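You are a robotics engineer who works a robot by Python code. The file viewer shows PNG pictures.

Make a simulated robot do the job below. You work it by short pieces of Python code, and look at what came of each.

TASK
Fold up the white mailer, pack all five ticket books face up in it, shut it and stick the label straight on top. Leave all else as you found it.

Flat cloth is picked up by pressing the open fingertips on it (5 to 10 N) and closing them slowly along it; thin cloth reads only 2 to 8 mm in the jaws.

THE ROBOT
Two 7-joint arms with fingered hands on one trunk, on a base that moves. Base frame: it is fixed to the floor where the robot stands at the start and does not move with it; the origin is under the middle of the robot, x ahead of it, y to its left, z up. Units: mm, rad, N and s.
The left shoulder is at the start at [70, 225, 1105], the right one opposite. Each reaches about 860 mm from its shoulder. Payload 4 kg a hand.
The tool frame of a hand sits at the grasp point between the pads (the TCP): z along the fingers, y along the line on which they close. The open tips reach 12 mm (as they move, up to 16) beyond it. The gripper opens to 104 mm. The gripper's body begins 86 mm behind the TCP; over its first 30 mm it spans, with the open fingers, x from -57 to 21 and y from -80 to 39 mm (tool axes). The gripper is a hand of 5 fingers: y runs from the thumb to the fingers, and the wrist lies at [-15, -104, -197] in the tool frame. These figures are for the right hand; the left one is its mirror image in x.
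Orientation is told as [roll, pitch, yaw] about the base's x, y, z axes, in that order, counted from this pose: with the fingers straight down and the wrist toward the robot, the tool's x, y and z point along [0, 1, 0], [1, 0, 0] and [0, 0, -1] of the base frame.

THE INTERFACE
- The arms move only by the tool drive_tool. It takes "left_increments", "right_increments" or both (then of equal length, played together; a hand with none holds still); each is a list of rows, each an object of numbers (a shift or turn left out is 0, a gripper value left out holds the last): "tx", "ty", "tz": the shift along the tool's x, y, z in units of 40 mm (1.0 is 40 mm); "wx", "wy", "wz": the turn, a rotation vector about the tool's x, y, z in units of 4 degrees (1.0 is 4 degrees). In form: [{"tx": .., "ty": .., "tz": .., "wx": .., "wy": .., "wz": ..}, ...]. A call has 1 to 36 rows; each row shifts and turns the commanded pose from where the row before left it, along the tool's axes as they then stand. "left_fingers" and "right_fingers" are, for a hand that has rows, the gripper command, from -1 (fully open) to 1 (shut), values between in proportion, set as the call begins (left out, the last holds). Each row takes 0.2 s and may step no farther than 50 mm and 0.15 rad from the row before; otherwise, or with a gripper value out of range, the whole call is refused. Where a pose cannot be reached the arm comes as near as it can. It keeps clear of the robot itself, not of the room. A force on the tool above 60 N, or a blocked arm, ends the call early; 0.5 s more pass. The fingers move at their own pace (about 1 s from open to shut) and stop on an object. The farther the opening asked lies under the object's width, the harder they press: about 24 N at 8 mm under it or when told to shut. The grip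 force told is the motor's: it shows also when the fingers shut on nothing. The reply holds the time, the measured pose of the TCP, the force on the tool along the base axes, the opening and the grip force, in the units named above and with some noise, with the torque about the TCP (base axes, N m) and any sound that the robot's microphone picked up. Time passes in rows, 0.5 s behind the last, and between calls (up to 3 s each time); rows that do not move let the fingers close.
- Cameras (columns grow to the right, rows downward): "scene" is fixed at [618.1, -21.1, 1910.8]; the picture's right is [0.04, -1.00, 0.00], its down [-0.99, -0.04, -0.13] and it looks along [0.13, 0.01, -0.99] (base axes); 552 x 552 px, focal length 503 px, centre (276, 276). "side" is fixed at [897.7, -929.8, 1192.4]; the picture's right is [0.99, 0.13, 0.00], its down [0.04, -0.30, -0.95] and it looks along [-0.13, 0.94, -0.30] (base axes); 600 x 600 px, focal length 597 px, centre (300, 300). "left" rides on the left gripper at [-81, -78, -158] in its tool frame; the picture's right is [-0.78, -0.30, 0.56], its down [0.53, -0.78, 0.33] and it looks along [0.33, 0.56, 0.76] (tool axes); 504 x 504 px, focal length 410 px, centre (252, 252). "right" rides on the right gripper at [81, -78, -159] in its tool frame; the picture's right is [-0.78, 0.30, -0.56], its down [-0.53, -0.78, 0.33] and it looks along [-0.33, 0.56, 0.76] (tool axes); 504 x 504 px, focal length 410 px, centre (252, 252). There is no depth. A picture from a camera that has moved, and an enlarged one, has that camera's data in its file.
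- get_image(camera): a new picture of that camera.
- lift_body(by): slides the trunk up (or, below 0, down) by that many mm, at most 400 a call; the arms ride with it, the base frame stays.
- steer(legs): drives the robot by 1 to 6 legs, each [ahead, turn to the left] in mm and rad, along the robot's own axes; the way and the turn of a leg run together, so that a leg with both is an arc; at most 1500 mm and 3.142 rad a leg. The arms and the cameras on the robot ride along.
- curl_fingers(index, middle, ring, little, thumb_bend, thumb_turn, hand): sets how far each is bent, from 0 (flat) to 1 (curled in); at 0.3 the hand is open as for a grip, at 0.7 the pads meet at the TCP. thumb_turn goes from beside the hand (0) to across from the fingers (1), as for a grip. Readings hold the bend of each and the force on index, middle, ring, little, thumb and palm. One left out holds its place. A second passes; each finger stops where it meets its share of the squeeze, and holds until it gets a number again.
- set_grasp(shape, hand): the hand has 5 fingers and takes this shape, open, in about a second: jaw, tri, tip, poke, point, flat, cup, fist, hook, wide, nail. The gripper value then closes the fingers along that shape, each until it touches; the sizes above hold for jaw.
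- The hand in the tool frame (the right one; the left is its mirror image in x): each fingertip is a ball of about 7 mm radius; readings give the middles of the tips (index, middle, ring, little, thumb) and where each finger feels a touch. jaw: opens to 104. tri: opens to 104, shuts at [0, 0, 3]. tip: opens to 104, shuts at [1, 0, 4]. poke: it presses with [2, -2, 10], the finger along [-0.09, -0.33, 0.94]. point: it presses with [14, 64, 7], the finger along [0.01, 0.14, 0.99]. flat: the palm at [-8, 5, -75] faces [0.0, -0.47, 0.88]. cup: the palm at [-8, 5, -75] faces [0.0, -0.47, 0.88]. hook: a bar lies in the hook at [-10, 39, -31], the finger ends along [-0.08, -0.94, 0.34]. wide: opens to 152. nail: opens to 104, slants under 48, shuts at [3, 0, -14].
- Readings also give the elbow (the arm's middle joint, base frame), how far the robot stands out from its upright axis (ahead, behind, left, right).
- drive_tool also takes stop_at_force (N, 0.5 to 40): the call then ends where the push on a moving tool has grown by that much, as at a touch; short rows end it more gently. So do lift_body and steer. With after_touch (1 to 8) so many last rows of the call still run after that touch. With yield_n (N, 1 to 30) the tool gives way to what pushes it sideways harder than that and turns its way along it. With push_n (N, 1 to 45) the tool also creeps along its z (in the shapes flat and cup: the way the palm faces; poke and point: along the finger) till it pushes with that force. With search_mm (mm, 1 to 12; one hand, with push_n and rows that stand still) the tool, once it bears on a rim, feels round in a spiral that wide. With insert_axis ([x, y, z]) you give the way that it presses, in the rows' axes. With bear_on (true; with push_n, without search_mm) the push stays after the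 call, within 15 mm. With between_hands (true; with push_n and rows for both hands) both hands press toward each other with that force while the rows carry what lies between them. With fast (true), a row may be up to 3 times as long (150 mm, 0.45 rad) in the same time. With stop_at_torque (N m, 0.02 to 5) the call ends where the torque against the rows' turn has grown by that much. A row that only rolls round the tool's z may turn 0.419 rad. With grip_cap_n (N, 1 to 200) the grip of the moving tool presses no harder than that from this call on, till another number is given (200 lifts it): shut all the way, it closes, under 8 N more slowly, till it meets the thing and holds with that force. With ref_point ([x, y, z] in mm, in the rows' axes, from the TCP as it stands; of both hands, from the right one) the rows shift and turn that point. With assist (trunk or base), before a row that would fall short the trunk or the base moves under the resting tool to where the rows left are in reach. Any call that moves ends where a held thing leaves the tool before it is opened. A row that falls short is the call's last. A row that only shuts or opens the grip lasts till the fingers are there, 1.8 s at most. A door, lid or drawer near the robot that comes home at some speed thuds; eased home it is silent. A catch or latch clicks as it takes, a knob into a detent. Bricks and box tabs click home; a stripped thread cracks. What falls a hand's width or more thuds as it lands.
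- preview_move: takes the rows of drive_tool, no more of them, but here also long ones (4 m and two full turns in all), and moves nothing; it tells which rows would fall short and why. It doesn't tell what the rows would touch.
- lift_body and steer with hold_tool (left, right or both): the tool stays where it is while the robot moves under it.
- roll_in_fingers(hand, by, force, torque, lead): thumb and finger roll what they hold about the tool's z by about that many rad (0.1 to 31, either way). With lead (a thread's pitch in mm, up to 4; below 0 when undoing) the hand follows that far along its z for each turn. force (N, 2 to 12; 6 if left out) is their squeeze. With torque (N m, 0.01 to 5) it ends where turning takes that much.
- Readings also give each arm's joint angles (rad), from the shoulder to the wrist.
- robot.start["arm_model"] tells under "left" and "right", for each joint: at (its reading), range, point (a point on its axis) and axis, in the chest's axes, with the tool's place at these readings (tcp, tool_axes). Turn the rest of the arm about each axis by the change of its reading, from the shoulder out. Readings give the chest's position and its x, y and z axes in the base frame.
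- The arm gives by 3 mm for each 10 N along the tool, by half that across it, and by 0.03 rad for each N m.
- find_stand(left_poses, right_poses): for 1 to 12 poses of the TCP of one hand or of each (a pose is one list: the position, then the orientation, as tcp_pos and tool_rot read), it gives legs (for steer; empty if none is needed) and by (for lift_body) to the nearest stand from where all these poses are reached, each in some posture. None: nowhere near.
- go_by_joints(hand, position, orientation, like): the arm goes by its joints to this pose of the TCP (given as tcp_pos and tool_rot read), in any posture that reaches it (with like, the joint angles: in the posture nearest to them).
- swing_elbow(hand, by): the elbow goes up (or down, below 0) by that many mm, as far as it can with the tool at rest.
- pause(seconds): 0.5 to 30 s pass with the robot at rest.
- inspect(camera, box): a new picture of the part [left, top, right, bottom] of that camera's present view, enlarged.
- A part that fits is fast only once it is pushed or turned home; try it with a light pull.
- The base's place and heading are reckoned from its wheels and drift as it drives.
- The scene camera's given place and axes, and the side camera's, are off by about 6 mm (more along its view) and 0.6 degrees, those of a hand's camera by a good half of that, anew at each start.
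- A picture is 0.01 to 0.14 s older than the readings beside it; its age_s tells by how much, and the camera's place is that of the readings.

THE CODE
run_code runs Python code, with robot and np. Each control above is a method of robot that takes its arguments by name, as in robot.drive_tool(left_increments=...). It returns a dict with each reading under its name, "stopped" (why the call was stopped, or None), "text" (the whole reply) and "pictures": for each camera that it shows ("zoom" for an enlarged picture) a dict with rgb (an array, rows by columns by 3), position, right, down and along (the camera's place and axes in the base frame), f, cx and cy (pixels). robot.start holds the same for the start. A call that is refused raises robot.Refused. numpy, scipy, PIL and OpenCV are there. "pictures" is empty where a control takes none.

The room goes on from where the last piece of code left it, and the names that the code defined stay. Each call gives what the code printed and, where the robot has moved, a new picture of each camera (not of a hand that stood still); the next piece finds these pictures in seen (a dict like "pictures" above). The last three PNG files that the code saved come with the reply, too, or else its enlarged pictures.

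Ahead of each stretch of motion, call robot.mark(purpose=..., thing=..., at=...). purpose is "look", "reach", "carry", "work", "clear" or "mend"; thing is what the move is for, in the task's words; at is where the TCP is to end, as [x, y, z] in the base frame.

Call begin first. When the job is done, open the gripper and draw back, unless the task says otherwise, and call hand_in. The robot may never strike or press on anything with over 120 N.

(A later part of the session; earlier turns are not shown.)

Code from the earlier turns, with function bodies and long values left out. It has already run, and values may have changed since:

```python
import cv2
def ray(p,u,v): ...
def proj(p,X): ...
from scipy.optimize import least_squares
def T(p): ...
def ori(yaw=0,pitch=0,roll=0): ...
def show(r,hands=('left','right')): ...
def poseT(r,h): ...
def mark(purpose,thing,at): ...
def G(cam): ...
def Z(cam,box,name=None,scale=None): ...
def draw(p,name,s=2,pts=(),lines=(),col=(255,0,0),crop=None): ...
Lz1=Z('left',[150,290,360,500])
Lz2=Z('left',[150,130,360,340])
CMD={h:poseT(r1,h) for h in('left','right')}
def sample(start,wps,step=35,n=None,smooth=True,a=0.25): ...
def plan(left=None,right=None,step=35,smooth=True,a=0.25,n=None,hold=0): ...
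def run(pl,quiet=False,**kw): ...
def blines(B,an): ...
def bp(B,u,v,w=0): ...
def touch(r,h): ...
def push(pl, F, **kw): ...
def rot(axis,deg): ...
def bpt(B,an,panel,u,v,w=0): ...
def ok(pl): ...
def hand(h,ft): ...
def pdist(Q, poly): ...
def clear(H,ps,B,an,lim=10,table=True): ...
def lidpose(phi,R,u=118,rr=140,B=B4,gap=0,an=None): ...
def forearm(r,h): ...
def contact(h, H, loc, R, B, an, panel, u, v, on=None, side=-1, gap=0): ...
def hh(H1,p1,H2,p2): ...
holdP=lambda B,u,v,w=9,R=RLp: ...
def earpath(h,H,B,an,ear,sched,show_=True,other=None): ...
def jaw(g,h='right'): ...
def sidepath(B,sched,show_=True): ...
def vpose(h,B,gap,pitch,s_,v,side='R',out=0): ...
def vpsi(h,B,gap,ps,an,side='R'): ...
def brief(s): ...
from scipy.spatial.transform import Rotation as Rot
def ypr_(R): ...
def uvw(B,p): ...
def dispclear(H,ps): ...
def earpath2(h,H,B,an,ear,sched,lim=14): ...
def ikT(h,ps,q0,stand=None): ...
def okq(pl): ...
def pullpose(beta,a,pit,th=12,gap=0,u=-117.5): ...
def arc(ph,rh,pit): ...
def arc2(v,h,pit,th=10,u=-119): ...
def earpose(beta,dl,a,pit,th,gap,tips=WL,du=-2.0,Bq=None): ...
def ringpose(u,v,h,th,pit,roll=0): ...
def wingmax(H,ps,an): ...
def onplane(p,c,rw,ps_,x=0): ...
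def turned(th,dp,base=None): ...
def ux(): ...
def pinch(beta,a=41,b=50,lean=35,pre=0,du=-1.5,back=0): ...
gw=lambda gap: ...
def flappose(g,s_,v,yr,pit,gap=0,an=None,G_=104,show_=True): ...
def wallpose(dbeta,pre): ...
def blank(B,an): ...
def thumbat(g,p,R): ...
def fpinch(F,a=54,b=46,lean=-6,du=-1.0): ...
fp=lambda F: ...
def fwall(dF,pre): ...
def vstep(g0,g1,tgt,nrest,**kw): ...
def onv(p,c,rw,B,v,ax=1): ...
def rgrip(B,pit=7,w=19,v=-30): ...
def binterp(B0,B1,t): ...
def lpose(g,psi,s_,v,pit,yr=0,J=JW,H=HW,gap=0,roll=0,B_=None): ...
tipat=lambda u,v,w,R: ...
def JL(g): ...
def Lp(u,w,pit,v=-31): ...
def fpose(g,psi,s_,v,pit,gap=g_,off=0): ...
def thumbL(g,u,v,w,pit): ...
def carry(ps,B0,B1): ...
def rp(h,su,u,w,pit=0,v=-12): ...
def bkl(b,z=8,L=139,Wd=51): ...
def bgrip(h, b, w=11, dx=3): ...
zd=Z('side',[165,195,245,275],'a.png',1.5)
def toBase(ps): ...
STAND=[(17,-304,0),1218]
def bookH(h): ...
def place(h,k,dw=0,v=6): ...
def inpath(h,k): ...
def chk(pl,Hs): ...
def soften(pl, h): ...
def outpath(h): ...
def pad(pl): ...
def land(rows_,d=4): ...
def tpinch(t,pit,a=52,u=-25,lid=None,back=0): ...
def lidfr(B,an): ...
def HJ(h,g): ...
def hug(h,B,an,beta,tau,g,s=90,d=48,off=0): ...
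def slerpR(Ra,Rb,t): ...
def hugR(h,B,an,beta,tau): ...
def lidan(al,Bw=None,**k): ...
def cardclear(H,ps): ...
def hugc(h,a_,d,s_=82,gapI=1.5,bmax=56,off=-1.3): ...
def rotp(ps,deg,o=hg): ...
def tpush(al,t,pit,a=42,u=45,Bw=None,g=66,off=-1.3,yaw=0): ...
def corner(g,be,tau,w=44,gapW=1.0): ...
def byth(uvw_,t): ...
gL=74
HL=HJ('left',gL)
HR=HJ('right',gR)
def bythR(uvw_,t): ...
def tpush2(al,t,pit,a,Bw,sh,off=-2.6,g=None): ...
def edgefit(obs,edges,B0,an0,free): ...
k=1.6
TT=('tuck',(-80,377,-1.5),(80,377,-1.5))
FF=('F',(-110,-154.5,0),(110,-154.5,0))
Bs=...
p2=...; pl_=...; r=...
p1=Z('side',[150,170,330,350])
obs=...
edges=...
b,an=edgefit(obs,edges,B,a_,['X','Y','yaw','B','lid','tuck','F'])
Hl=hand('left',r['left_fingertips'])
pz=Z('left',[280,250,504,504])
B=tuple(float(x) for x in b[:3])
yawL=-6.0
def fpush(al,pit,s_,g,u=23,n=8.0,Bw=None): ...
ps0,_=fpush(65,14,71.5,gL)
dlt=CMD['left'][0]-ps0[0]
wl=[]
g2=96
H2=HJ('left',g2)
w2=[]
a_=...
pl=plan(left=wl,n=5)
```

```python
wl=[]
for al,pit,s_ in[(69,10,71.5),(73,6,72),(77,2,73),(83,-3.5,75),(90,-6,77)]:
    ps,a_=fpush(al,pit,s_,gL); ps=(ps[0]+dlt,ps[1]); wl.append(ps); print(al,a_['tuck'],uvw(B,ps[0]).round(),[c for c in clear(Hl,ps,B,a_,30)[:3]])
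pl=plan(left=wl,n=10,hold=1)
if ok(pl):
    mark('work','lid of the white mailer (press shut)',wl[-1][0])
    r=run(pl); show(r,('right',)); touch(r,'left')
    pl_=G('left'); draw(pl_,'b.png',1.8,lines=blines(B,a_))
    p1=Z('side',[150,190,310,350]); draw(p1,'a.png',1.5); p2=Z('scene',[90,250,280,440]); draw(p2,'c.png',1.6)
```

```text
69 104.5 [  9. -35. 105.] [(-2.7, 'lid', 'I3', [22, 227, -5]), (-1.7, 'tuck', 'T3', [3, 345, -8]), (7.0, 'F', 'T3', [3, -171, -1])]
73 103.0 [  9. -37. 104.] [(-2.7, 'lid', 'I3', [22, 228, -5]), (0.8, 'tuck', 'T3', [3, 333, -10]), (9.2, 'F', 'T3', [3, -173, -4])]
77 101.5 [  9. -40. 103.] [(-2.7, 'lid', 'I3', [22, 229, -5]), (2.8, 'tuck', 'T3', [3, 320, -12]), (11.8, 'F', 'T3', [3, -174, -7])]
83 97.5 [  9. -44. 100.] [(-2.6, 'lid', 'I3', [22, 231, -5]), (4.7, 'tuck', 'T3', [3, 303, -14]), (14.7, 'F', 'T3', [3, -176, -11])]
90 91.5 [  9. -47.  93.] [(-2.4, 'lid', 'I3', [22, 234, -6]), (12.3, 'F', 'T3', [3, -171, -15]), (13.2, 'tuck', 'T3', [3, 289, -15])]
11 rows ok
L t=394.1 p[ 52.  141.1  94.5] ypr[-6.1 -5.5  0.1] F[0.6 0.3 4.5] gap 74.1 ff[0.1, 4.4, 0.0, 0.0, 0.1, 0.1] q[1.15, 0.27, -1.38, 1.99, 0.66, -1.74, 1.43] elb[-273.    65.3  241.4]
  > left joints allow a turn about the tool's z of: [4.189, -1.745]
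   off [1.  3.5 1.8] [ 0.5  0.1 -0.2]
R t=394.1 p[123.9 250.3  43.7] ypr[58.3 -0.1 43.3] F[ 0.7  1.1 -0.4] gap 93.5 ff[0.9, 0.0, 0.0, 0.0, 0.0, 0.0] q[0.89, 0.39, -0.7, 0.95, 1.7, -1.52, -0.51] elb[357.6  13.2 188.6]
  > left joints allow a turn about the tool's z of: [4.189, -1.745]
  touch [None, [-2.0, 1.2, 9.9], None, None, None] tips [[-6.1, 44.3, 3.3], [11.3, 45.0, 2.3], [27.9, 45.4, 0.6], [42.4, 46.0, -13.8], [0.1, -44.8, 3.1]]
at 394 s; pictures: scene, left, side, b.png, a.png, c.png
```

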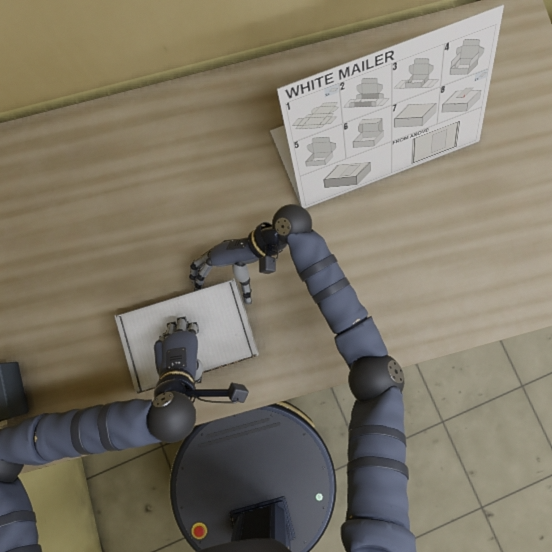

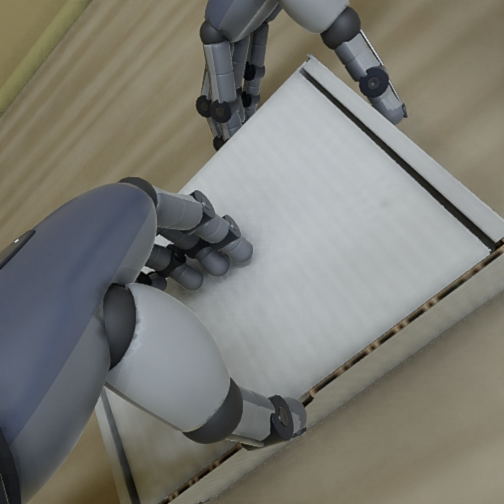

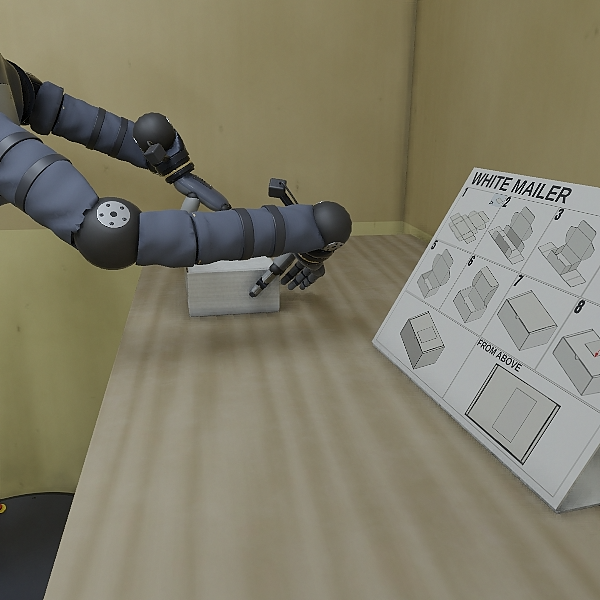

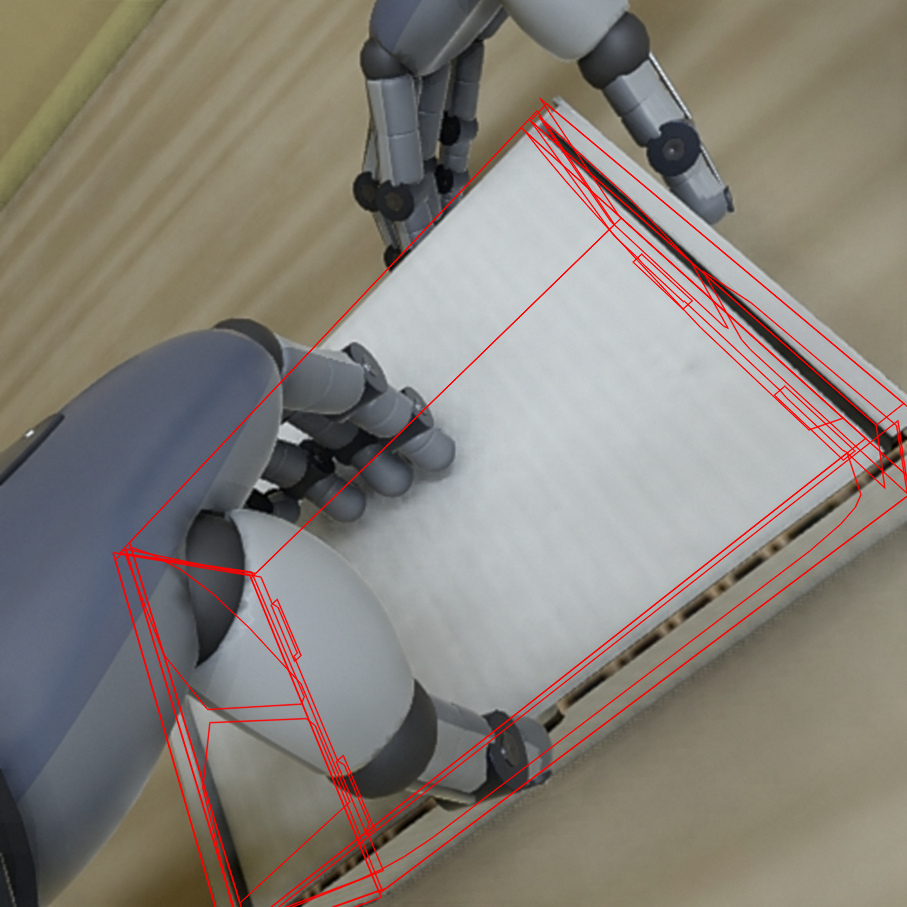

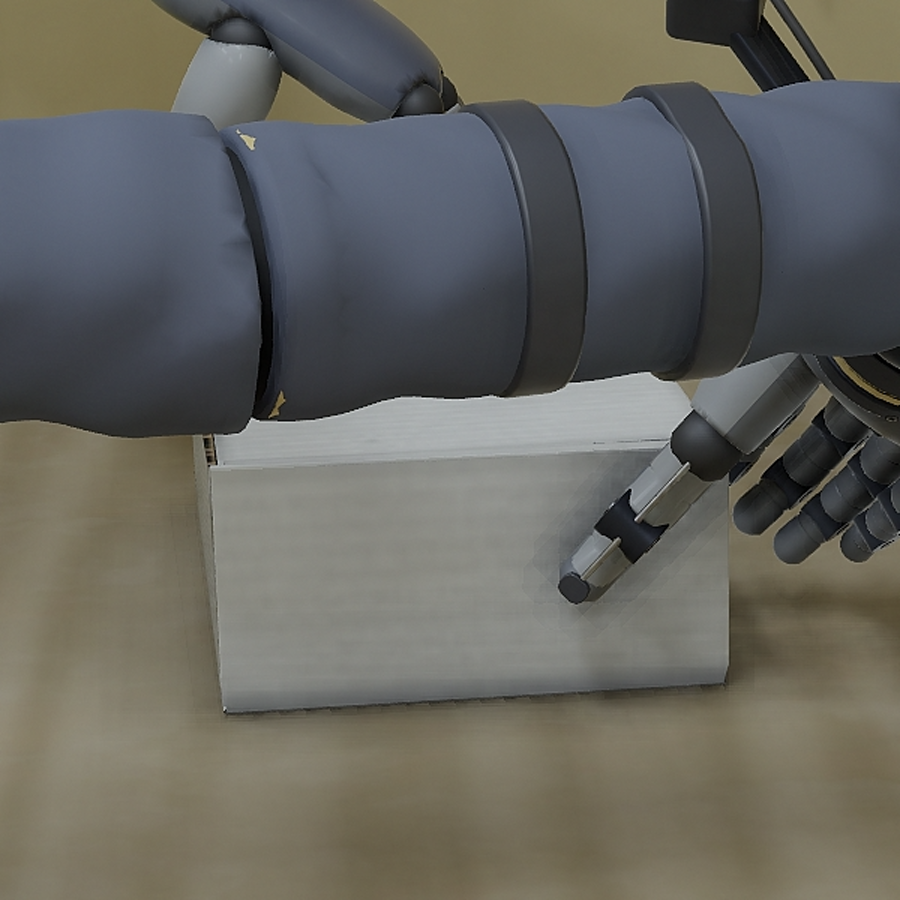

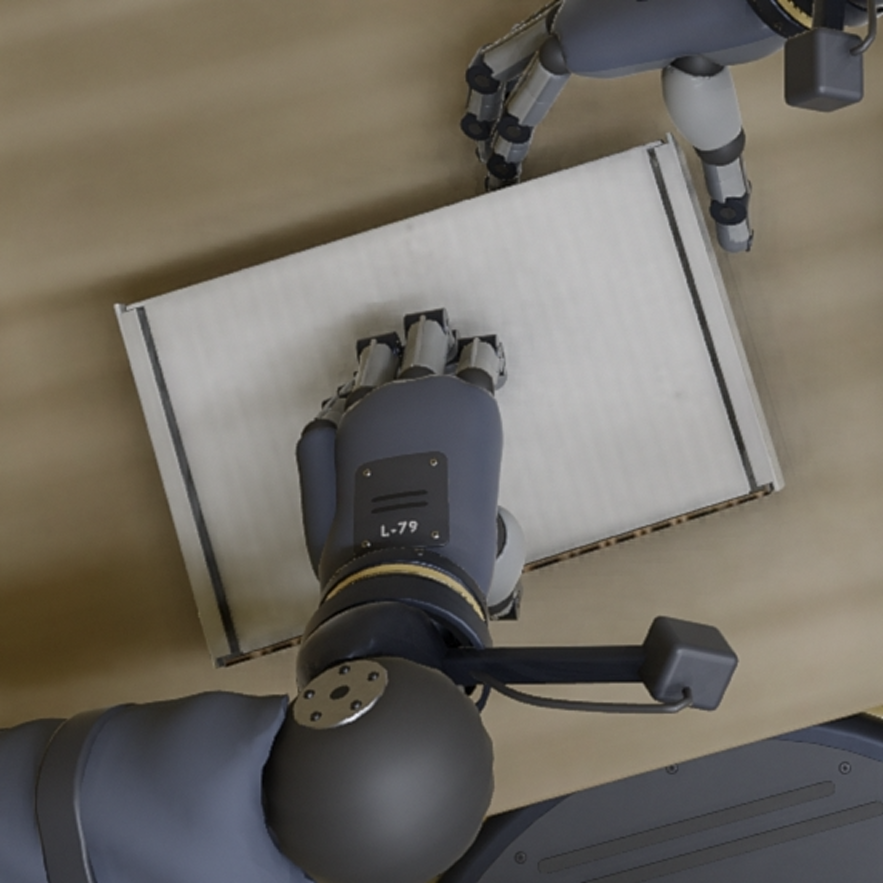

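```python
mark('work','lid of the white mailer (press home)',CMD['left'][0]+[0,0,-3])
r=push({'left':[CMD['left']]*5},10); touch(r,'left')
pz=Z('side',[440,300,600,480]); draw(pz,'a.png',1.5)
pz=Z('scene',[380,60,510,190]); draw(pz,'b.png',1.6)
pd=Z('scene',[0,340,110,450]); draw(pd,'c.png',1.5)
```

```text
L t=395.6 p[ 52.9 142.9  93.4] ypr[-6. -5.  0.] F[0.1 1.3 9.3] gap 72.9 ff[0.1, 9.3, 0.1, 0.0, 0.0, 0.0] q[1.14, 0.27, -1.39, 1.99, 0.65, -1.74, 1.43] elb[-273.1   62.9  240. ]
  > left joints allow a turn about the tool's z of: [4.189, -1.92]
   off [1.9 5.3 0.7] [ 1.  -0.1  0. ]
  touch [None, [-3.0, 0.0, 8.4], None, None, None] tips [[-6.1, 44.3, 3.3], [11.3, 44.1, 4.1], [27.9, 45.4, 0.6], [42.4, 46.0, -13.8], [0.1, -44.8, 3.1]]
at 396 s; pictures: scene, side, a.png, b.png, c.png
```

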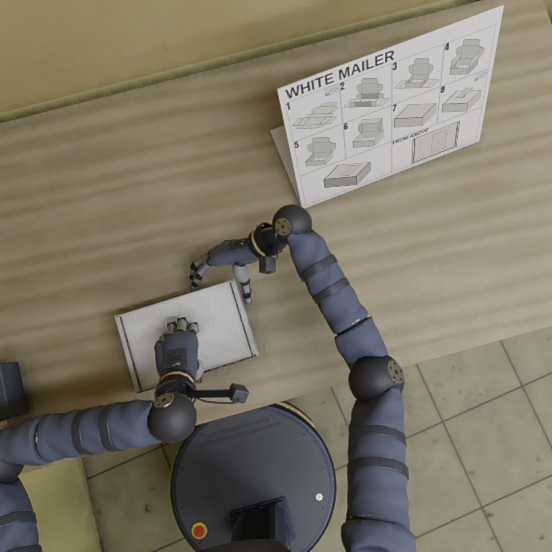

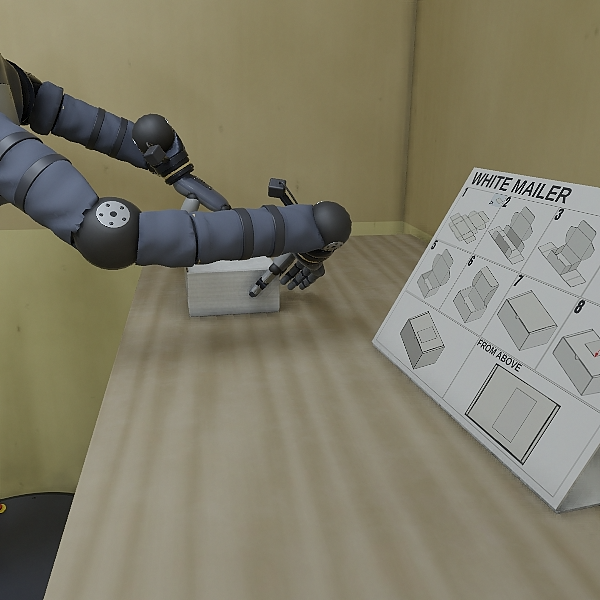

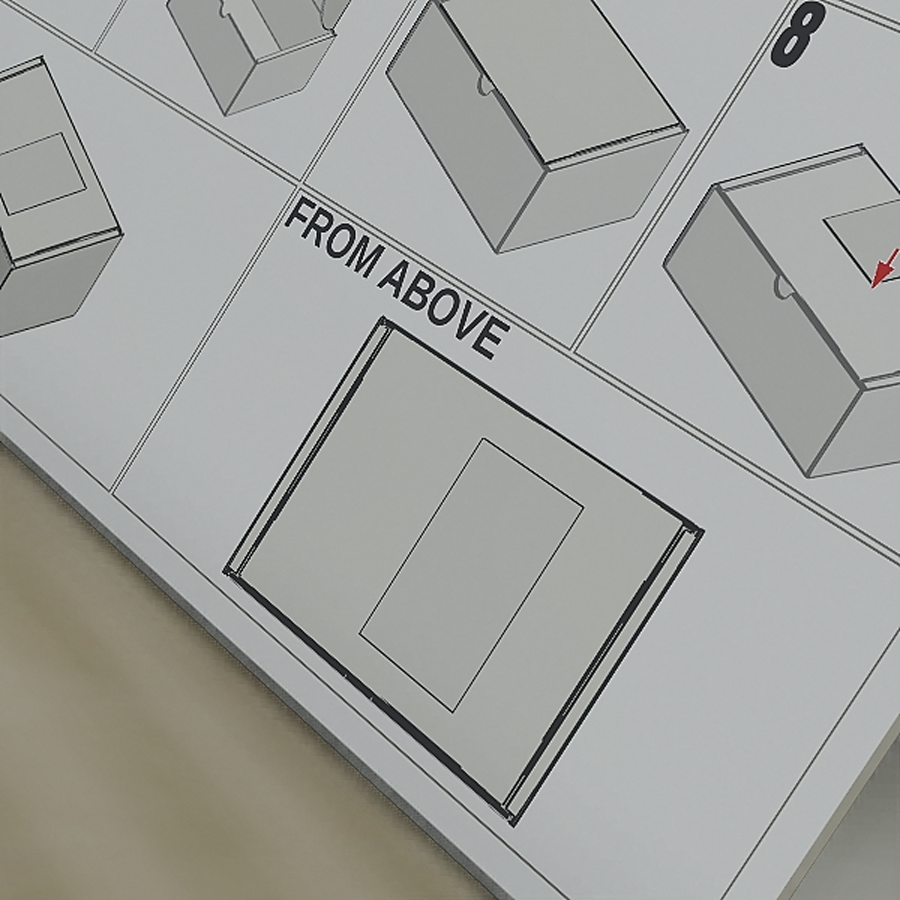

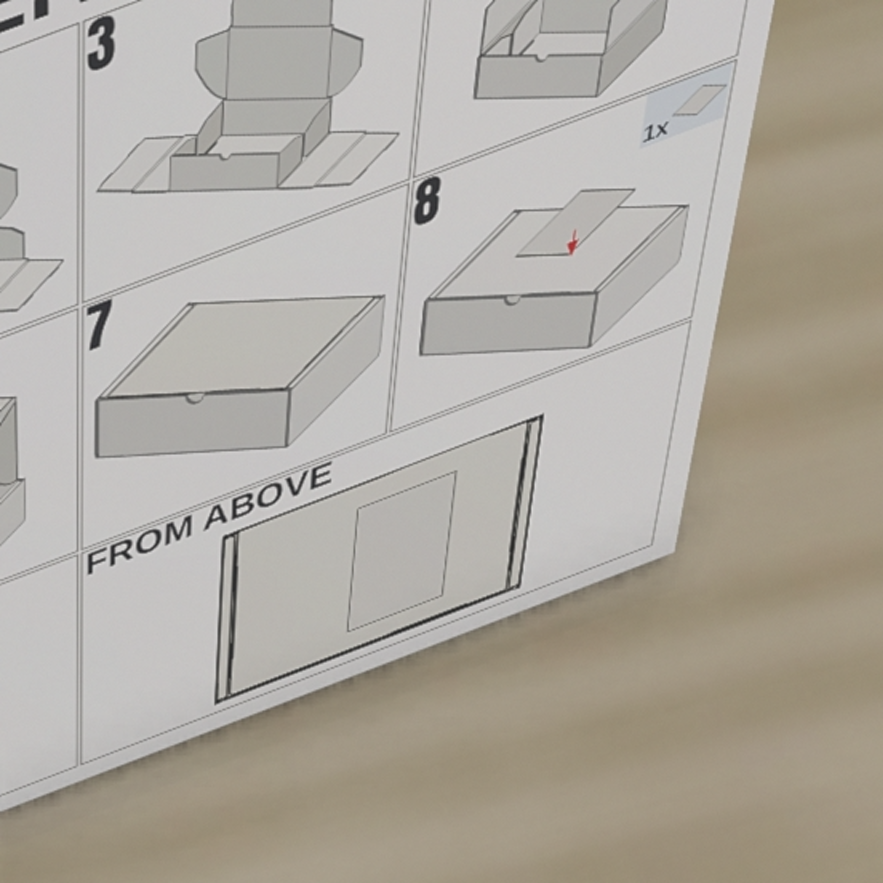

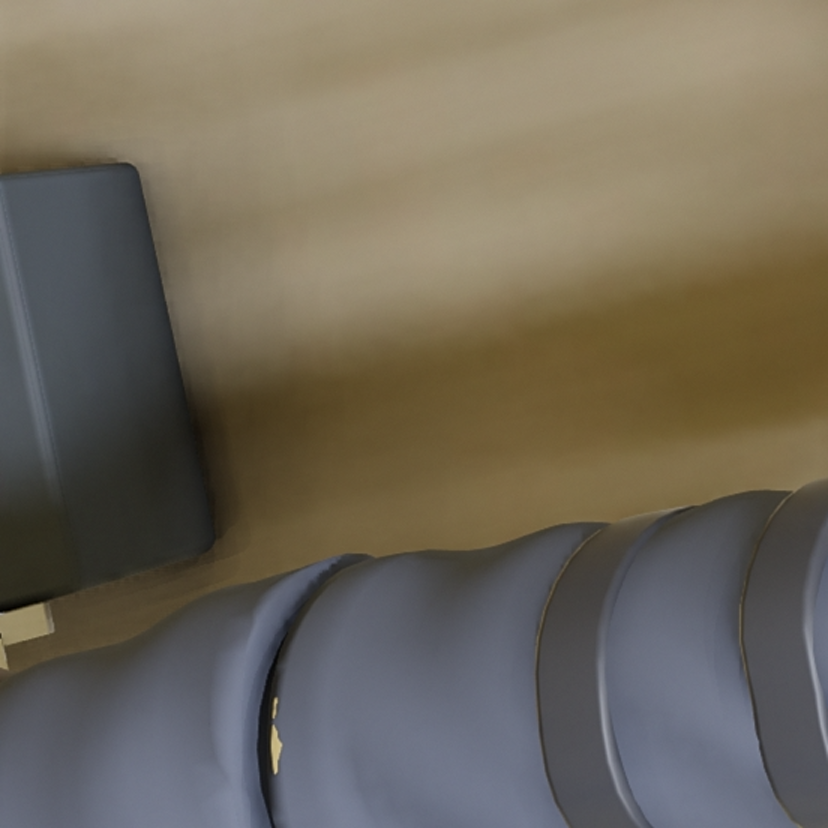

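```python
Hh=cv2.getPerspectiveTransform(np.float32([[224,573],[383,316],[704,530],[514,826]]),np.float32([[-123.2,-79],[-123.2,79],[123.2,79],[123.2,-79]]))
q_=cv2.perspectiveTransform(np.float32([[[359,633],[483,438],[583,508],[454,712]]]),Hh)[0]; print(q_.round(1),q_.mean(0))
Hh=cv2.getPerspectiveTransform(np.float32([[215,703],[223,537],[544,415],[520,587]]),np.float32([[-123.2,-79],[-123.2,79],[123.2,79],[123.2,-79]]))
q_=cv2.perspectiveTransform(np.float32([[[347,632],[358,508],[456,471],[443,595]]]),Hh)[0]; print(q_.round(1),q_.mean(0))
import os; print([f for f in os.listdir('.') if f.endswith('.png')][:60]); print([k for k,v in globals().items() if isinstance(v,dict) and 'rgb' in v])
```

```text
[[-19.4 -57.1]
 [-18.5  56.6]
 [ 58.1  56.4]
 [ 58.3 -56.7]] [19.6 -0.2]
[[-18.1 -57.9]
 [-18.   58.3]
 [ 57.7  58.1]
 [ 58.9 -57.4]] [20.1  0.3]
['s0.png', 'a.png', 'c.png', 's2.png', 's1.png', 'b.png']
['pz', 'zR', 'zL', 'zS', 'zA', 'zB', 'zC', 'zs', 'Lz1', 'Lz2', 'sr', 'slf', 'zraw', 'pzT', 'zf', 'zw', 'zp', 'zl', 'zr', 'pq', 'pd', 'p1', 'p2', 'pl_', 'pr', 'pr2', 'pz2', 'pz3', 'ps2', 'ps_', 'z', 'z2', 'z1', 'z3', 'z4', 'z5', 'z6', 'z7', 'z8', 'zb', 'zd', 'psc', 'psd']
at 396 s; pictures: none, as the robot has not moved
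```

```python
Lc=np.array([-377,120,93.])
for k_,v in list(globals().items()):
    if isinstance(v,dict) and 'rgb' in v:
        try:
            uv=proj(v,Lc)[0]; d=(Lc-v['position'])@v['along']; h_,w_=v['rgb'].shape[:2]
            if d>0 and 0<uv[0]<w_ and 0<uv[1]<h_: print(k_,uv.round(),round(float(d/v['f']),2),v['position'].round())
        except Exception as e: print(k_,e)
```

```text
Lz1 [175. 435.] 0.3 [-176.   67.  362.]
zw [187.  97.] 0.59 [1155.  122.  342.]
zp [105. 151.] 1.06 [1155.  122.  342.]
p1 [163.  85.] 0.68 [1155.  122.  342.]
z [ 41. 428.] 0.84 [1155.  122.  342.]
zd [214. 133.] 0.34 [1155.  122.  342.]
psd [194. 213.] 2.53 [1155.  122.  342.]
at 396 s; pictures: none, as the robot has not moved
```

```python
draw(Lz1,'a.png',1.7); draw(zd,'b.png',1.5); draw(Lz2,'c.png',1.7)
```

```text
at 396 s; pictures: a.png, b.png, c.png
```

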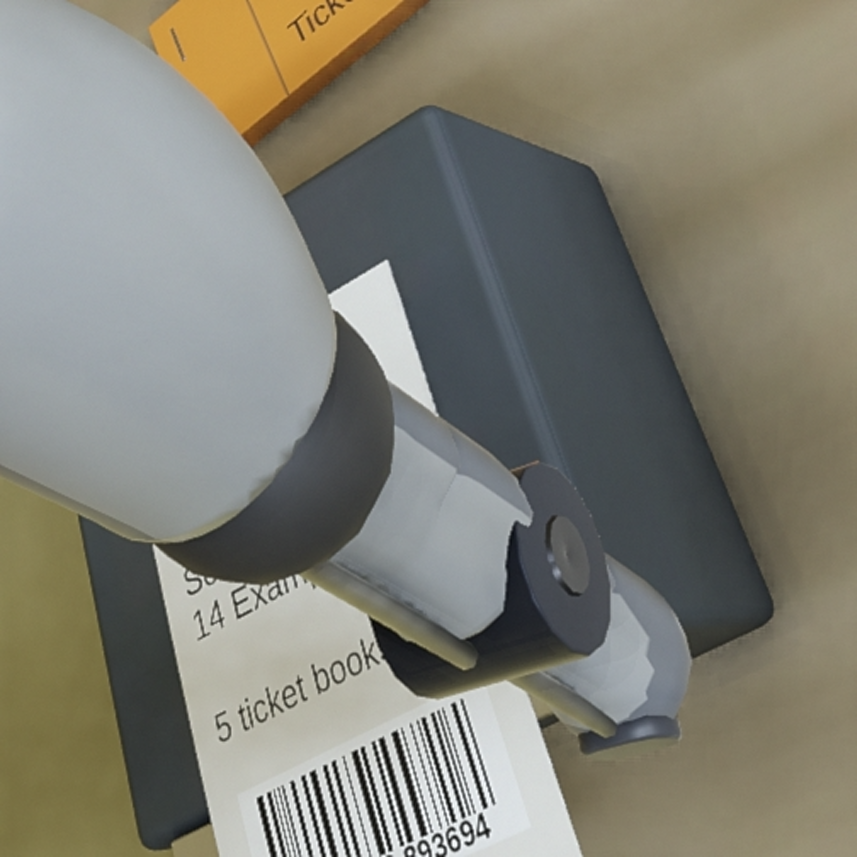

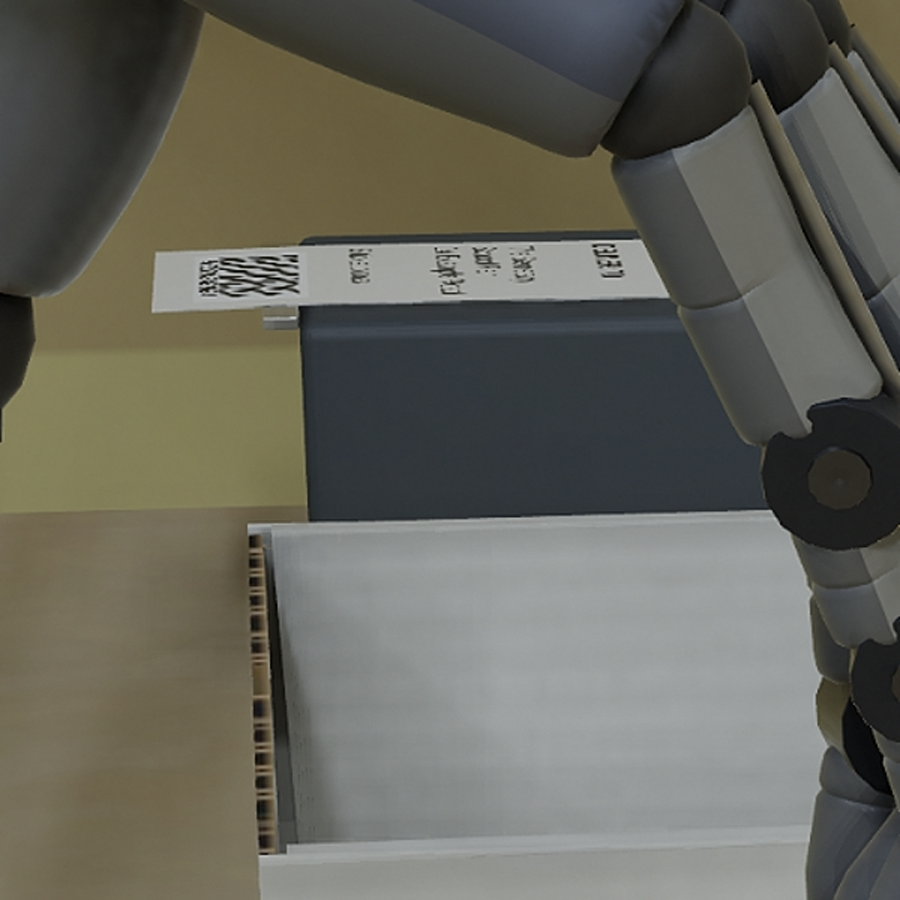

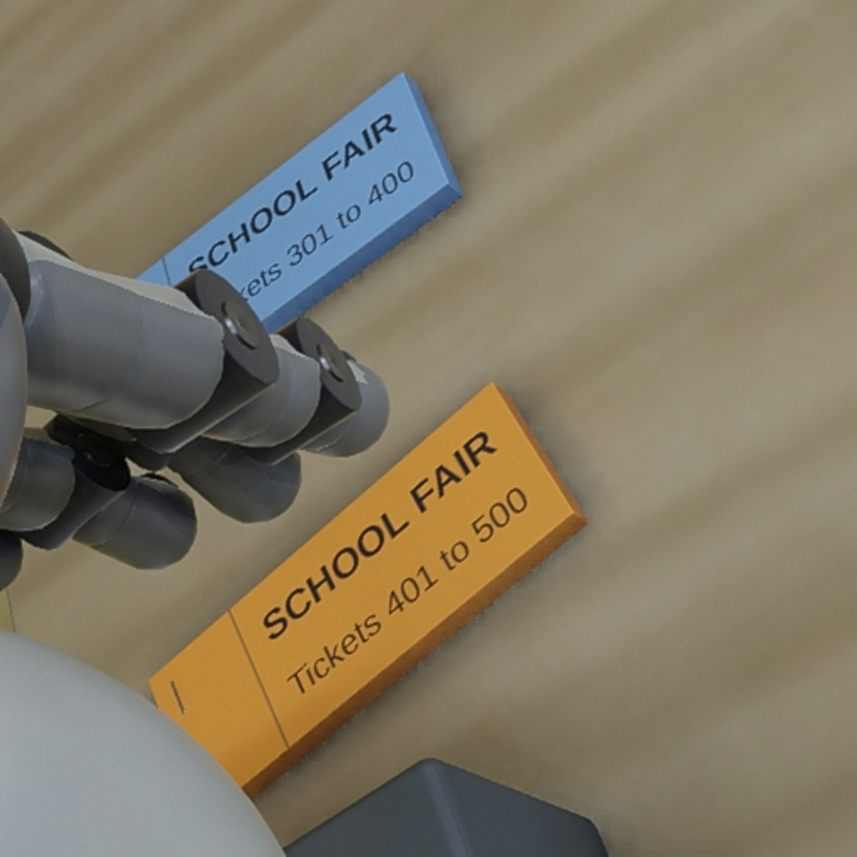

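```python
def labpts(x):
    X,Y,z,yaw,Wd,L=x; Rz=Rot.from_euler('z',yaw,degrees=True)
    return {n:np.array([X,Y,z])+Rz.apply([su*Wd/2,v,0]) for n,su,v in[('NR',1,0),('NL',-1,0),('FR',1,L),('FL',-1,L)]}
def labfit(pts,eds,x0,prior=True):
    def res(x):
        P=labpts(x);o=[]
        for p,c,rw,n in pts: o+=list((proj(p,P[n])[0]-[c,rw])*np.linalg.norm(P[n]-p['position'])/p['f'])
        for p,c,rw,n0,n1 in eds:
            o_,d=ray(p,c,rw);n=np.cross(d,P[n1]-P[n0]);o.append((P[n0]-o_)@n/np.linalg.norm(n))
        if prior: o+=[(x[4]-76)*0.3,(x[5]-115)*0.3]
        return np.array(o)
    s_=least_squares(res,x0); print(s_.x.round(1),s_.fun.round(1)); return s_.x
lp=[(zd,152/1.5,312/1.5,'NR'),(zd,155/1.5,252/1.5,'NL'),(Lz1,388/1.7,260/1.7,'FR')]
le=[(Lz1,582/1.7,857/1.7,'NR','FR'),(Lz1,153/1.7,545/1.7,'NL','FL'),(Lz1,213/1.7,857/1.7,'NL','FL'),(zd,660/1.5,298/1.5,'NR','FR'),(zd,635/1.5,240/1.5,'NL','FL'),(Lz1,333/1.7,292/1.7,'FR','FL')]
LB=labfit(lp,le,[-377,65,92,0,76,115]); print(labpts(LB))
```

```text
[-377.    82.1   75.6    0.1   76.2  116. ] [-0.2 -0.4  0.3 -0.2 -0.1 -0.1  0.  -0.6  0.6  0.2  0.3 -0.2  0.1  0.3]
{'NR': array([-338.9,   82.2,   75.6]), 'NL': array([-415.1,   82. ,   75.6]), 'FR': array([-339.2,  198.1,   75.6]), 'FL': array([-415.4,  197.9,   75.6])}
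at 396 s; pictures: none, as the robot has not moved
```

```python
p2=Z('scene',[90,250,280,440])
obs=[(p2,783/k,487/k,'oR',198,-79,0),(p2,216/k,666/k,'oL',-198,-79,0),(p2,116/k,305/k,'oL',-198,79,0),(p2,671/k,134/k,'oR',198,79,0)]
b,an=edgefit(obs,[],B,lidan(90,tuck=90,wL=90,wR=90),['X','Y','yaw']); B=tuple(float(x) for x in b); AN=dict(an,B=90,lid=90)
def dispclear(H,ps):
    Q=ps[0]+H[0]@ps[1].T; out=[]
    for lo,hi in(([-432,114,0],[-322,222,76]),([-425,106,68],[-329,116,75])):
        d=np.linalg.norm(np.maximum(0,np.maximum(np.array(lo)-Q,Q-np.array(hi))),axis=1)-H[1];i=d.argmin();out.append((round(float(d[i])),H[2][i]))
    return min(out)
gP=36; HP=HJ('left',gP); H0=HJ('left',0)
PIN=np.array([0,-1,3.5])
def labgrip(pit,back=0,up=0): R=ori(0,pit); return (np.array([-377-19,82+11.5-back,75.6+up])-R@PIN,R)
for pit in(72,76,80): ps=labgrip(pit); print(pit,[clear(H_,ps,B,AN,40) for H_ in(HP,H0)],dispclear(HP,ps),dispclear(H0,ps),(ps[0]+ps[1]@[15,-104,-197]).round())
pre=labgrip(77,36,3)
wl=[((46,138,125),ori(-5,3)),((-40,140,165),ori(-3,42)),((-165,120,145),ori(0,64)),((-300,72,108),ori(0,74)),((-380,48,84),ori(0,77)),pre]
wl=[(np.array(p,float),R) for p,R in wl]
pL=sample(CMD['left'],wl,step=40); q=np.array(r['left_joint angles'])
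for p in pL:
    q,ep,er,mg,el=ikT('left',p,q); w_=p[0]+p[1]@[15,-104,-197]
    print(p[0].round(),[c[:3] for c in clear(HL,p,B,AN,25) if c[1][0]!='e'][:2],dispclear(HL,p),'wr',w_.round(),round(np.linalg.norm(w_-[-208,-234,368])),q.round(1),round(mg,2),el.round())
ok({'left':pL})
```

```text
{'X': 40.6, 'Y': 179.9, 'yaw': 2.3} [-1.6  1.   0.8  0.8  0.9 -0.8 -0.6 -1. ]
72 [[(33.2, 'table', 'T1')], []] (18, 'T3') (6, 'M3') [-411. -129.   40.]
76 [[(28.6, 'table', 'T1')], []] (17, 'T3') (7, 'M3') [-411. -126.   24.]
80 [[(24.2, 'table', 'T1')], [(34.9, 'table', 'T1')]] (16, 'T3') (6, 'T3') [-411. -122.    9.]
[ 50. 138. 104.] [(11.2, 'lid', 'M3'), (17.5, 'F', 'T3')] (330, 'L3') wr [ 26.  46. 306.] 370 [ 1.5  0.3 -1.7  2.   0.9 -1.5  1.7] 0.48 [-278.   89.  353.]
[ 47. 138. 122.] [] (330, 'L3') wr [ 22.  30. 316.] 355 [ 1.6  0.3 -1.8  2.1  0.8 -1.5  1.8] 0.42 [-278.   89.  369.]
[ 41. 138. 134.] [] (327, 'L3') wr [ 15.  10. 314.] 335 [ 1.6  0.3 -1.8  2.2  0.7 -1.6  1.9] 0.34 [-279.   89.  373.]
[ 27. 139. 146.] [] (319, 'L3') wr [  1. -14. 307.] 310 [ 1.6  0.3 -1.8  2.3  0.6 -1.7  1.9] 0.25 [-286.   87.  366.]
[  9. 139. 156.] [] (306, 'L3') wr [-18. -35. 292.] 285 [ 1.4  0.4 -1.7  2.3  0.3 -1.9  1.8] 0.14 [-307.   76.  310.]
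[-13. 140. 162.] [] (289, 'L3') wr [-39. -53. 272.] 265 [ 0.1  0.  -0.8  2.4 -0.6 -1.5  0.5] 0.1 [-210. -175.   43.]
[-37. 140. 165.] [] (270, 'L3') wr [-63. -66. 246.] 253 [ 0.   0.2 -0.8  2.5 -0.7 -1.3  0.6] 0.06 [-249. -208.   41.]
[-65. 138. 163.] [] (244, 'palm') wr [-89. -76. 220.] 247 [-0.   0.3 -0.8  2.5 -0.8 -1.1  0.8] 0.03 [-295. -234.   49.]
[-102.  133.  157.] [] (210, 'palm') wr [-122.  -87.  191.] 246 [-0.1  0.5 -0.7  2.5 -1.  -1.   1. ] 0.03 [-351. -260.   71.]
[-140.  125.  150.] [] (176, 'palm') wr [-157.  -97.  159.] 255 [-0.2  0.7 -0.7  2.5 -1.2 -1.   1.4] 0.06 [-408. -274.  108.]
[-176.  117.  143.] [] (141, 'T3') wr [-191. -105.  133.] 269 [-0.2  0.9 -0.7  2.4 -1.4 -1.   1.7] 0.11 [-454. -270.  150.]
[-209.  107.  135.] [] (109, 'T3') wr [-224. -115.  115.] 280 [-0.2  1.  -0.8  2.4 -1.5 -1.2  1.9] 0.15 [-487. -262.  192.]
[-242.   94.  125.] [] (79, 'T3') wr [-257. -127.   96.] 296 [-0.2  1.2 -0.9  2.3 -1.6 -1.3  2.1] 0.21 [-507. -255.  228.]
[-274.   81.  116.] [] (57, 'T3') wr [-289. -138.   77.] 317 [-0.3  1.3 -0.9  2.2 -1.7 -1.4  2.2] 0.28 [-518. -251.  254.]
[-307.   70.  106.] [] (43, 'T3') wr [-322. -148.   59.] 340 [-0.3  1.3 -1.   2.1 -1.7 -1.5  2.4] 0.36 [-524. -248.  273.]
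[-340.   57.   96.] [] (52, 'T3') wr [-355. -160.   44.] 363 [-0.3  1.4 -1.   2.1 -1.7 -1.6  2.5] 0.4 [-528. -247.  287.]
[-366.   49.   88.] [] (61, 'T3') wr [-381. -167.   33.] 383 [-0.3  1.4 -1.   2.  -1.7 -1.7  2.6] 0.35 [-530. -246.  293.]
[-384.   49.   83.] [(22.6, 'table', 'T2')] (60, 'M3') wr [-399. -167.   26.] 398 [-0.3  1.4 -1.   1.9 -1.7 -1.7  2.6] 0.32 [-530. -246.  296.]
[-396.   54.   80.] [(20.0, 'table', 'T2')] (54, 'M3') wr [-411. -161.   23.] 407 [-0.3  1.4 -1.   1.9 -1.7 -1.7  2.7] 0.32 [-531. -244.  297.]
19 rows ok
at 396 s; pictures: scene, side, 790_zoom.png
```

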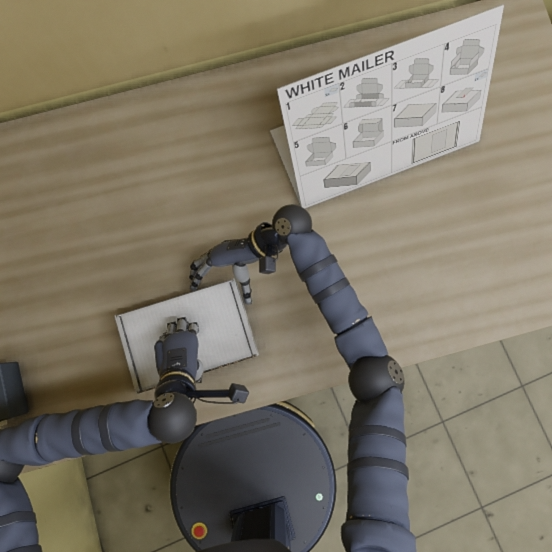

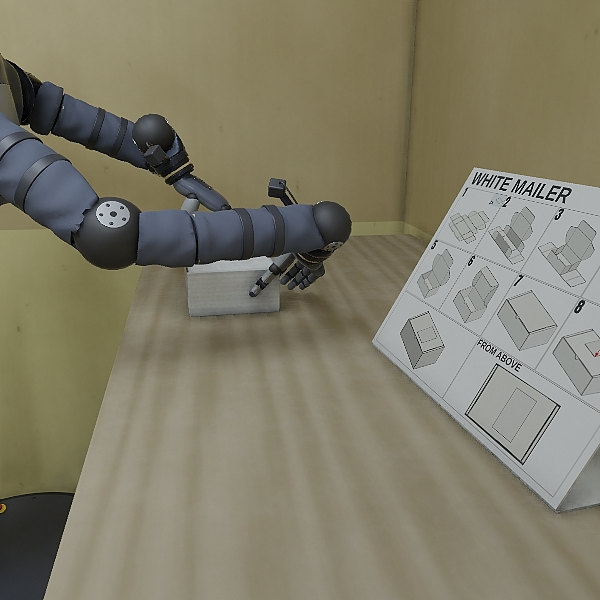

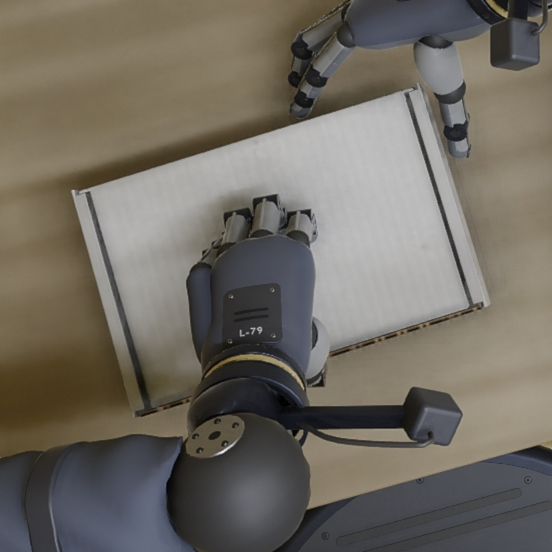

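```python
print([l for l in r['text'].split('\n') if l.startswith(('trunk','robot x','stands','chest'))]); print(STAND, T([0,0,0]))
plc=(bp(B,0,-47,108),ori(B[2],75))
for st in[STAND,((17,-304,0),1318),((17,-424,0),1218),((17,-484,0),1218),((60,-460,0),1218)]:
    print(st)
    for nm,ps in[('pick',labgrip(77)),('mid',(np.array([-170,110,130.]),ori(0,82))),('place',plc)]:
        for q0 in([0.3,0.3,-0.5,1.8,-1.2,-0.6,1.2],):
            q,ep,er,mg,el=ikT('left',ps,np.array(q0),st); print('  ',nm,round(ep),q.round(1),round(mg,2),el.round())
```

```text
['trunk travel left (down, up): [-714.0, 226.0]', 'robot x, y, heading: [147.7, 28.6, 0.301]', 'stands out: [671.0, 270.0, 354.0, 416.0]', 'chest position: [145.9, 28.2, 1219.0]', 'chest axes: [[0.9554, 0.2954, 0.0004], [-0.2954, 0.9554, 0.0], [-0.0004, -0.0001, 1.0]]']
[(17, -304, 0), 1218] [   0.  -453.9 -850. ]
[(17, -304, 0), 1218]
   pick 0 [-0.3  1.4 -0.9  1.9 -1.7 -1.6  2.7] 0.31 [-527. -244.  283.]
   mid 0 [-0.1  0.9 -1.   2.1 -1.8 -1.3  2. ] 0.37 [-448. -240.  141.]
   place 0 [ 0.1  0.2 -1.2  1.8 -1.8 -1.2  1.6] 0.6 [-255. -193.   43.]
((17, -304, 0), 1318)
   pick 0 [-0.1  1.1 -1.1  1.5 -1.8 -1.6  2.8] 0.18 [-491. -242.  297.]
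   mid 0 [-0.   0.7 -1.1  1.8 -1.9 -1.4  2.2] 0.57 [-419. -227.  214.]
   place 0 [ 0.1  0.2 -1.3  1.5 -1.8 -1.4  1.9] 0.57 [-244. -189.  143.]
((17, -424, 0), 1218)
   pick 0 [ 0.1  1.2 -1.   1.7 -1.7 -1.2  2.7] 0.27 [-509. -327.  235.]
   mid 0 [ 0.2  0.7 -0.9  1.9 -1.7 -1.1  2.1] 0.61 [-419. -293.  121.]
   place 0 [ 0.4  0.1 -1.1  1.6 -1.6 -1.2  1.7] 0.55 [-239. -228.   64.]
((17, -484, 0), 1218)
   pick 0 [ 0.4  1.1 -1.1  1.5 -1.6 -1.2  2.8] 0.23 [-495. -349.  218.]
   mid 0 [ 0.4  0.7 -1.   1.7 -1.6 -1.1  2.1] 0.78 [-402. -312.  121.]
   place 0 [ 0.5  0.1 -1.1  1.4 -1.5 -1.1  1.8] 0.52 [-228. -246.   84.]
((60, -460, 0), 1218)
   pick 0 [ 0.3  1.2 -1.1  1.5 -1.7 -1.2  2.9] 0.11 [-465. -339.  239.]
   mid 0 [ 0.3  0.8 -0.9  1.8 -1.6 -1.1  2.2] 0.71 [-392. -315.  140.]
   place 0 [ 0.4  0.2 -1.1  1.6 -1.5 -1.1  1.8] 0.63 [-224. -254.   73.]
at 396 s; pictures: none, as the robot has not moved
```

```python
def Rpin(yaw,pit,base=0): return Rot.from_euler('z',base,degrees=True).as_matrix()@rot(np.array([1.,0,0]),pit-90)@ori(yaw,90)
for st in[STAND,((17,-424,0),1218),((17,-464,0),1218),((17,-424,0),1268)]:
  for yaw in(0,12,22):
    o=[]
    for nm,ps in[('pick',(labgrip(77)[0],Rpin(yaw,77))),('lift',(labgrip(77)[0]+[0,-20,45],Rpin(yaw,88))),('place',(plc[0],Rpin(yaw,75,B[2])))]:
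        q,ep,er,mg,el=ikT('left',ps,np.array([0.3,0.3,-0.5,1.8,-1.2,-0.6,1.2]),st); o.append(f"{nm} q1 {q[0]:.1f} q5-7 {q[4:].round(2)} el {el.round()}")
    print(st,yaw,' | '.join(o))
```

```text
[(17, -304, 0), 1218] 0 pick q1 -0.3 q5-7 [-1.7 -1.6  2.7] el [-527. -244.  283.] | lift q1 -0.4 q5-7 [-1.8 -1.7  2.7] el [-528. -250.  287.] | place q1 0.1 q5-7 [-1.8 -1.2  1.6] el [-255. -193.   43.]
[(17, -304, 0), 1218] 12 pick q1 -0.4 q5-7 [-1.6 -1.5  2.5] el [-516. -269.  253.] | lift q1 -0.5 q5-7 [-1.8 -1.7  2.5] el [-514. -283.  253.] | place q1 0.1 q5-7 [-1.8 -1.4  1.5] el [-210. -199.   39.]
[(17, -304, 0), 1218] 22 pick q1 -0.5 q5-7 [-1.7 -1.5  2.2] el [-491. -303.  212.] | lift q1 -0.6 q5-7 [-1.8 -1.6  2.3] el [-485. -322.  210.] | place q1 0.1 q5-7 [-1.9 -1.5  1.4] el [-174. -197.   41.]
((17, -424, 0), 1218) 0 pick q1 0.1 q5-7 [-1.7 -1.2  2.7] el [-509. -327.  235.] | lift q1 0.1 q5-7 [-1.7 -1.4  2.8] el [-511. -333.  238.] | place q1 0.4 q5-7 [-1.6 -1.2  1.7] el [-239. -228.   64.]
((17, -424, 0), 1218) 12 pick q1 -0.1 q5-7 [-1.6 -1.2  2.4] el [-489. -351.  195.] | lift q1 -0.1 q5-7 [-1.7 -1.4  2.5] el [-492. -356.  199.] | place q1 0.4 q5-7 [-1.6 -1.3  1.6] el [-197. -228.   63.]
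((17, -424, 0), 1218) 22 pick q1 -0.1 q5-7 [-1.6 -1.2  2.2] el [-461. -366.  155.] | lift q1 -0.2 q5-7 [-1.7 -1.3  2.3] el [-464. -371.  160.] | place q1 0.4 q5-7 [-1.7 -1.5  1.5] el [-161. -224.   68.]
((17, -464, 0), 1218) 0 pick q1 0.3 q5-7 [-1.6 -1.2  2.8] el [-500. -343.  223.] | lift q1 0.2 q5-7 [-1.7 -1.4  2.8] el [-503. -348.  227.] | place q1 0.5 q5-7 [-1.5 -1.1  1.8] el [-233. -240.   77.]
((17, -464, 0), 1218) 12 pick q1 0.1 q5-7 [-1.6 -1.1  2.5] el [-479. -366.  181.] | lift q1 0.1 q5-7 [-1.7 -1.3  2.5] el [-483. -369.  187.] | place q1 0.5 q5-7 [-1.6 -1.3  1.6] el [-191. -238.   77.]
((17, -464, 0), 1218) 22 pick q1 0.0 q5-7 [-1.6 -1.1  2.2] el [-451. -377.  144.] | lift q1 -0.0 q5-7 [-1.7 -1.3  2.3] el [-456. -380.  150.] | place q1 0.5 q5-7 [-1.6 -1.4  1.6] el [-154. -233.   84.]
((17, -424, 0), 1268) 0 pick q1 0.2 q5-7 [-1.7 -1.3  2.8] el [-493. -310.  256.] | lift q1 0.2 q5-7 [-1.8 -1.5  2.8] el [-495. -319.  257.] | place q1 0.4 q5-7 [-1.6 -1.2  1.9] el [-234. -229.  113.]
((17, -424, 0), 1268) 12 pick q1 0.0 q5-7 [-1.6 -1.3  2.5] el [-474. -334.  223.] | lift q1 -0.0 q5-7 [-1.8 -1.4  2.6] el [-476. -342.  224.] | place q1 0.4 q5-7 [-1.7 -1.4  1.7] el [-190. -231.  112.]
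((17, -424, 0), 1268) 22 pick q1 -0.0 q5-7 [-1.6 -1.3  2.3] el [-448. -349.  191.] | lift q1 -0.1 q5-7 [-1.8 -1.4  2.4] el [-450. -357.  193.] | place q1 0.4 q5-7 [-1.7 -1.5  1.6] el [-152. -227.  118.]
at 396 s; pictures: none, as the robot has not moved
```

```python
pmL=poseT(r,'left'); CMD['left']=(pmL[0]+[-0.5,-2,-3],pmL[1])
wl=[(pmL[0]+[0,-1,14],ori(-5,-3)),(pmL[0]+[-10,4,48],ori(-2,12))]
Ra=CMD['right'][1]; Rsb=ori(52,0,8)
wr=[(CMD['right'][0]+bp((0,0,B[2]),14,16,14),Ra),(bp(B,140,105,115),slerpR(Ra,Rsb,0.5)),(bp(B,150,160,170),Rsb)]
pl=plan(left=wl,right=wr,step=32)
for pL,pR in zip(pl['left'],pl['right']): print([c[:3] for c in clear(HL,pL,B,AN,22) if c[1][0]!='e'][:1],[c[:3] for c in clear(HR,pR,B,AN,22) if c[1][0]!='e'][:2],cardclear(HR,pR),hh(HL,pL,HR,pR)[0])
if ok(pl):
    mark('clear','shut white mailer',wl[-1][0])
    r=run(pl)
    p1=Z('side',[160,190,320,350]); draw(p1,'a.png',1.5); pl_=G('left'); draw(pl_,'b.png',1.8)
```

```text
[(4.8, 'lid', 'M3')] [(10.5, 'oR', 'T3'), (17.4, 'B', 'I3')] (92, 'wrist') 93
[(18.3, 'lid', 'M3')] [] (104, 'wrist') 108
[] [] (126, 'wrist') 120
[] [] (138, 'palm') 133
[] [] (142, 'palm') 151
[] [] (142, 'palm') 174
[] [] (141, 'palm') 183
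7 rows ok
L t=398.1 p[ 42.1 146.1 139.9] ypr[-2.  10.9  0.1] F[-0.1  0.  -0.3] gap 73.4 ff[0.1, 0.0, 0.0, 0.0, 0.0, 0.1] q[1.2, 0.26, -1.44, 2.16, 0.42, -1.89, 1.56] elb[-272.8   71.6  251.9]
R t=398.1 p[185.6 346.7 171.3] ypr[51.8  0.2  8.3] F[ 0.2 -0.3  0.8] gap 94.2 ff[0.0, 0.0, 0.0, 0.1, 0.0, 0.0] q[1.16, 0.53, -0.77, 1.19, 1.4, -1.4, -0.41] elb[398.7  35.  262.4]
  > left joints allow a turn about the tool's z of: [4.538, -1.222]
  > right joints allow a turn about the tool's z of: [2.793, -0.698]
   off [-0.8 -0.9 -1.5] [-1.1  0.2  0.1]
   off [1.4 1.1 1.3] [-0.1  0.3 -0.2]
at 398 s; pictures: scene, right, left, side, a.png, b.png
```

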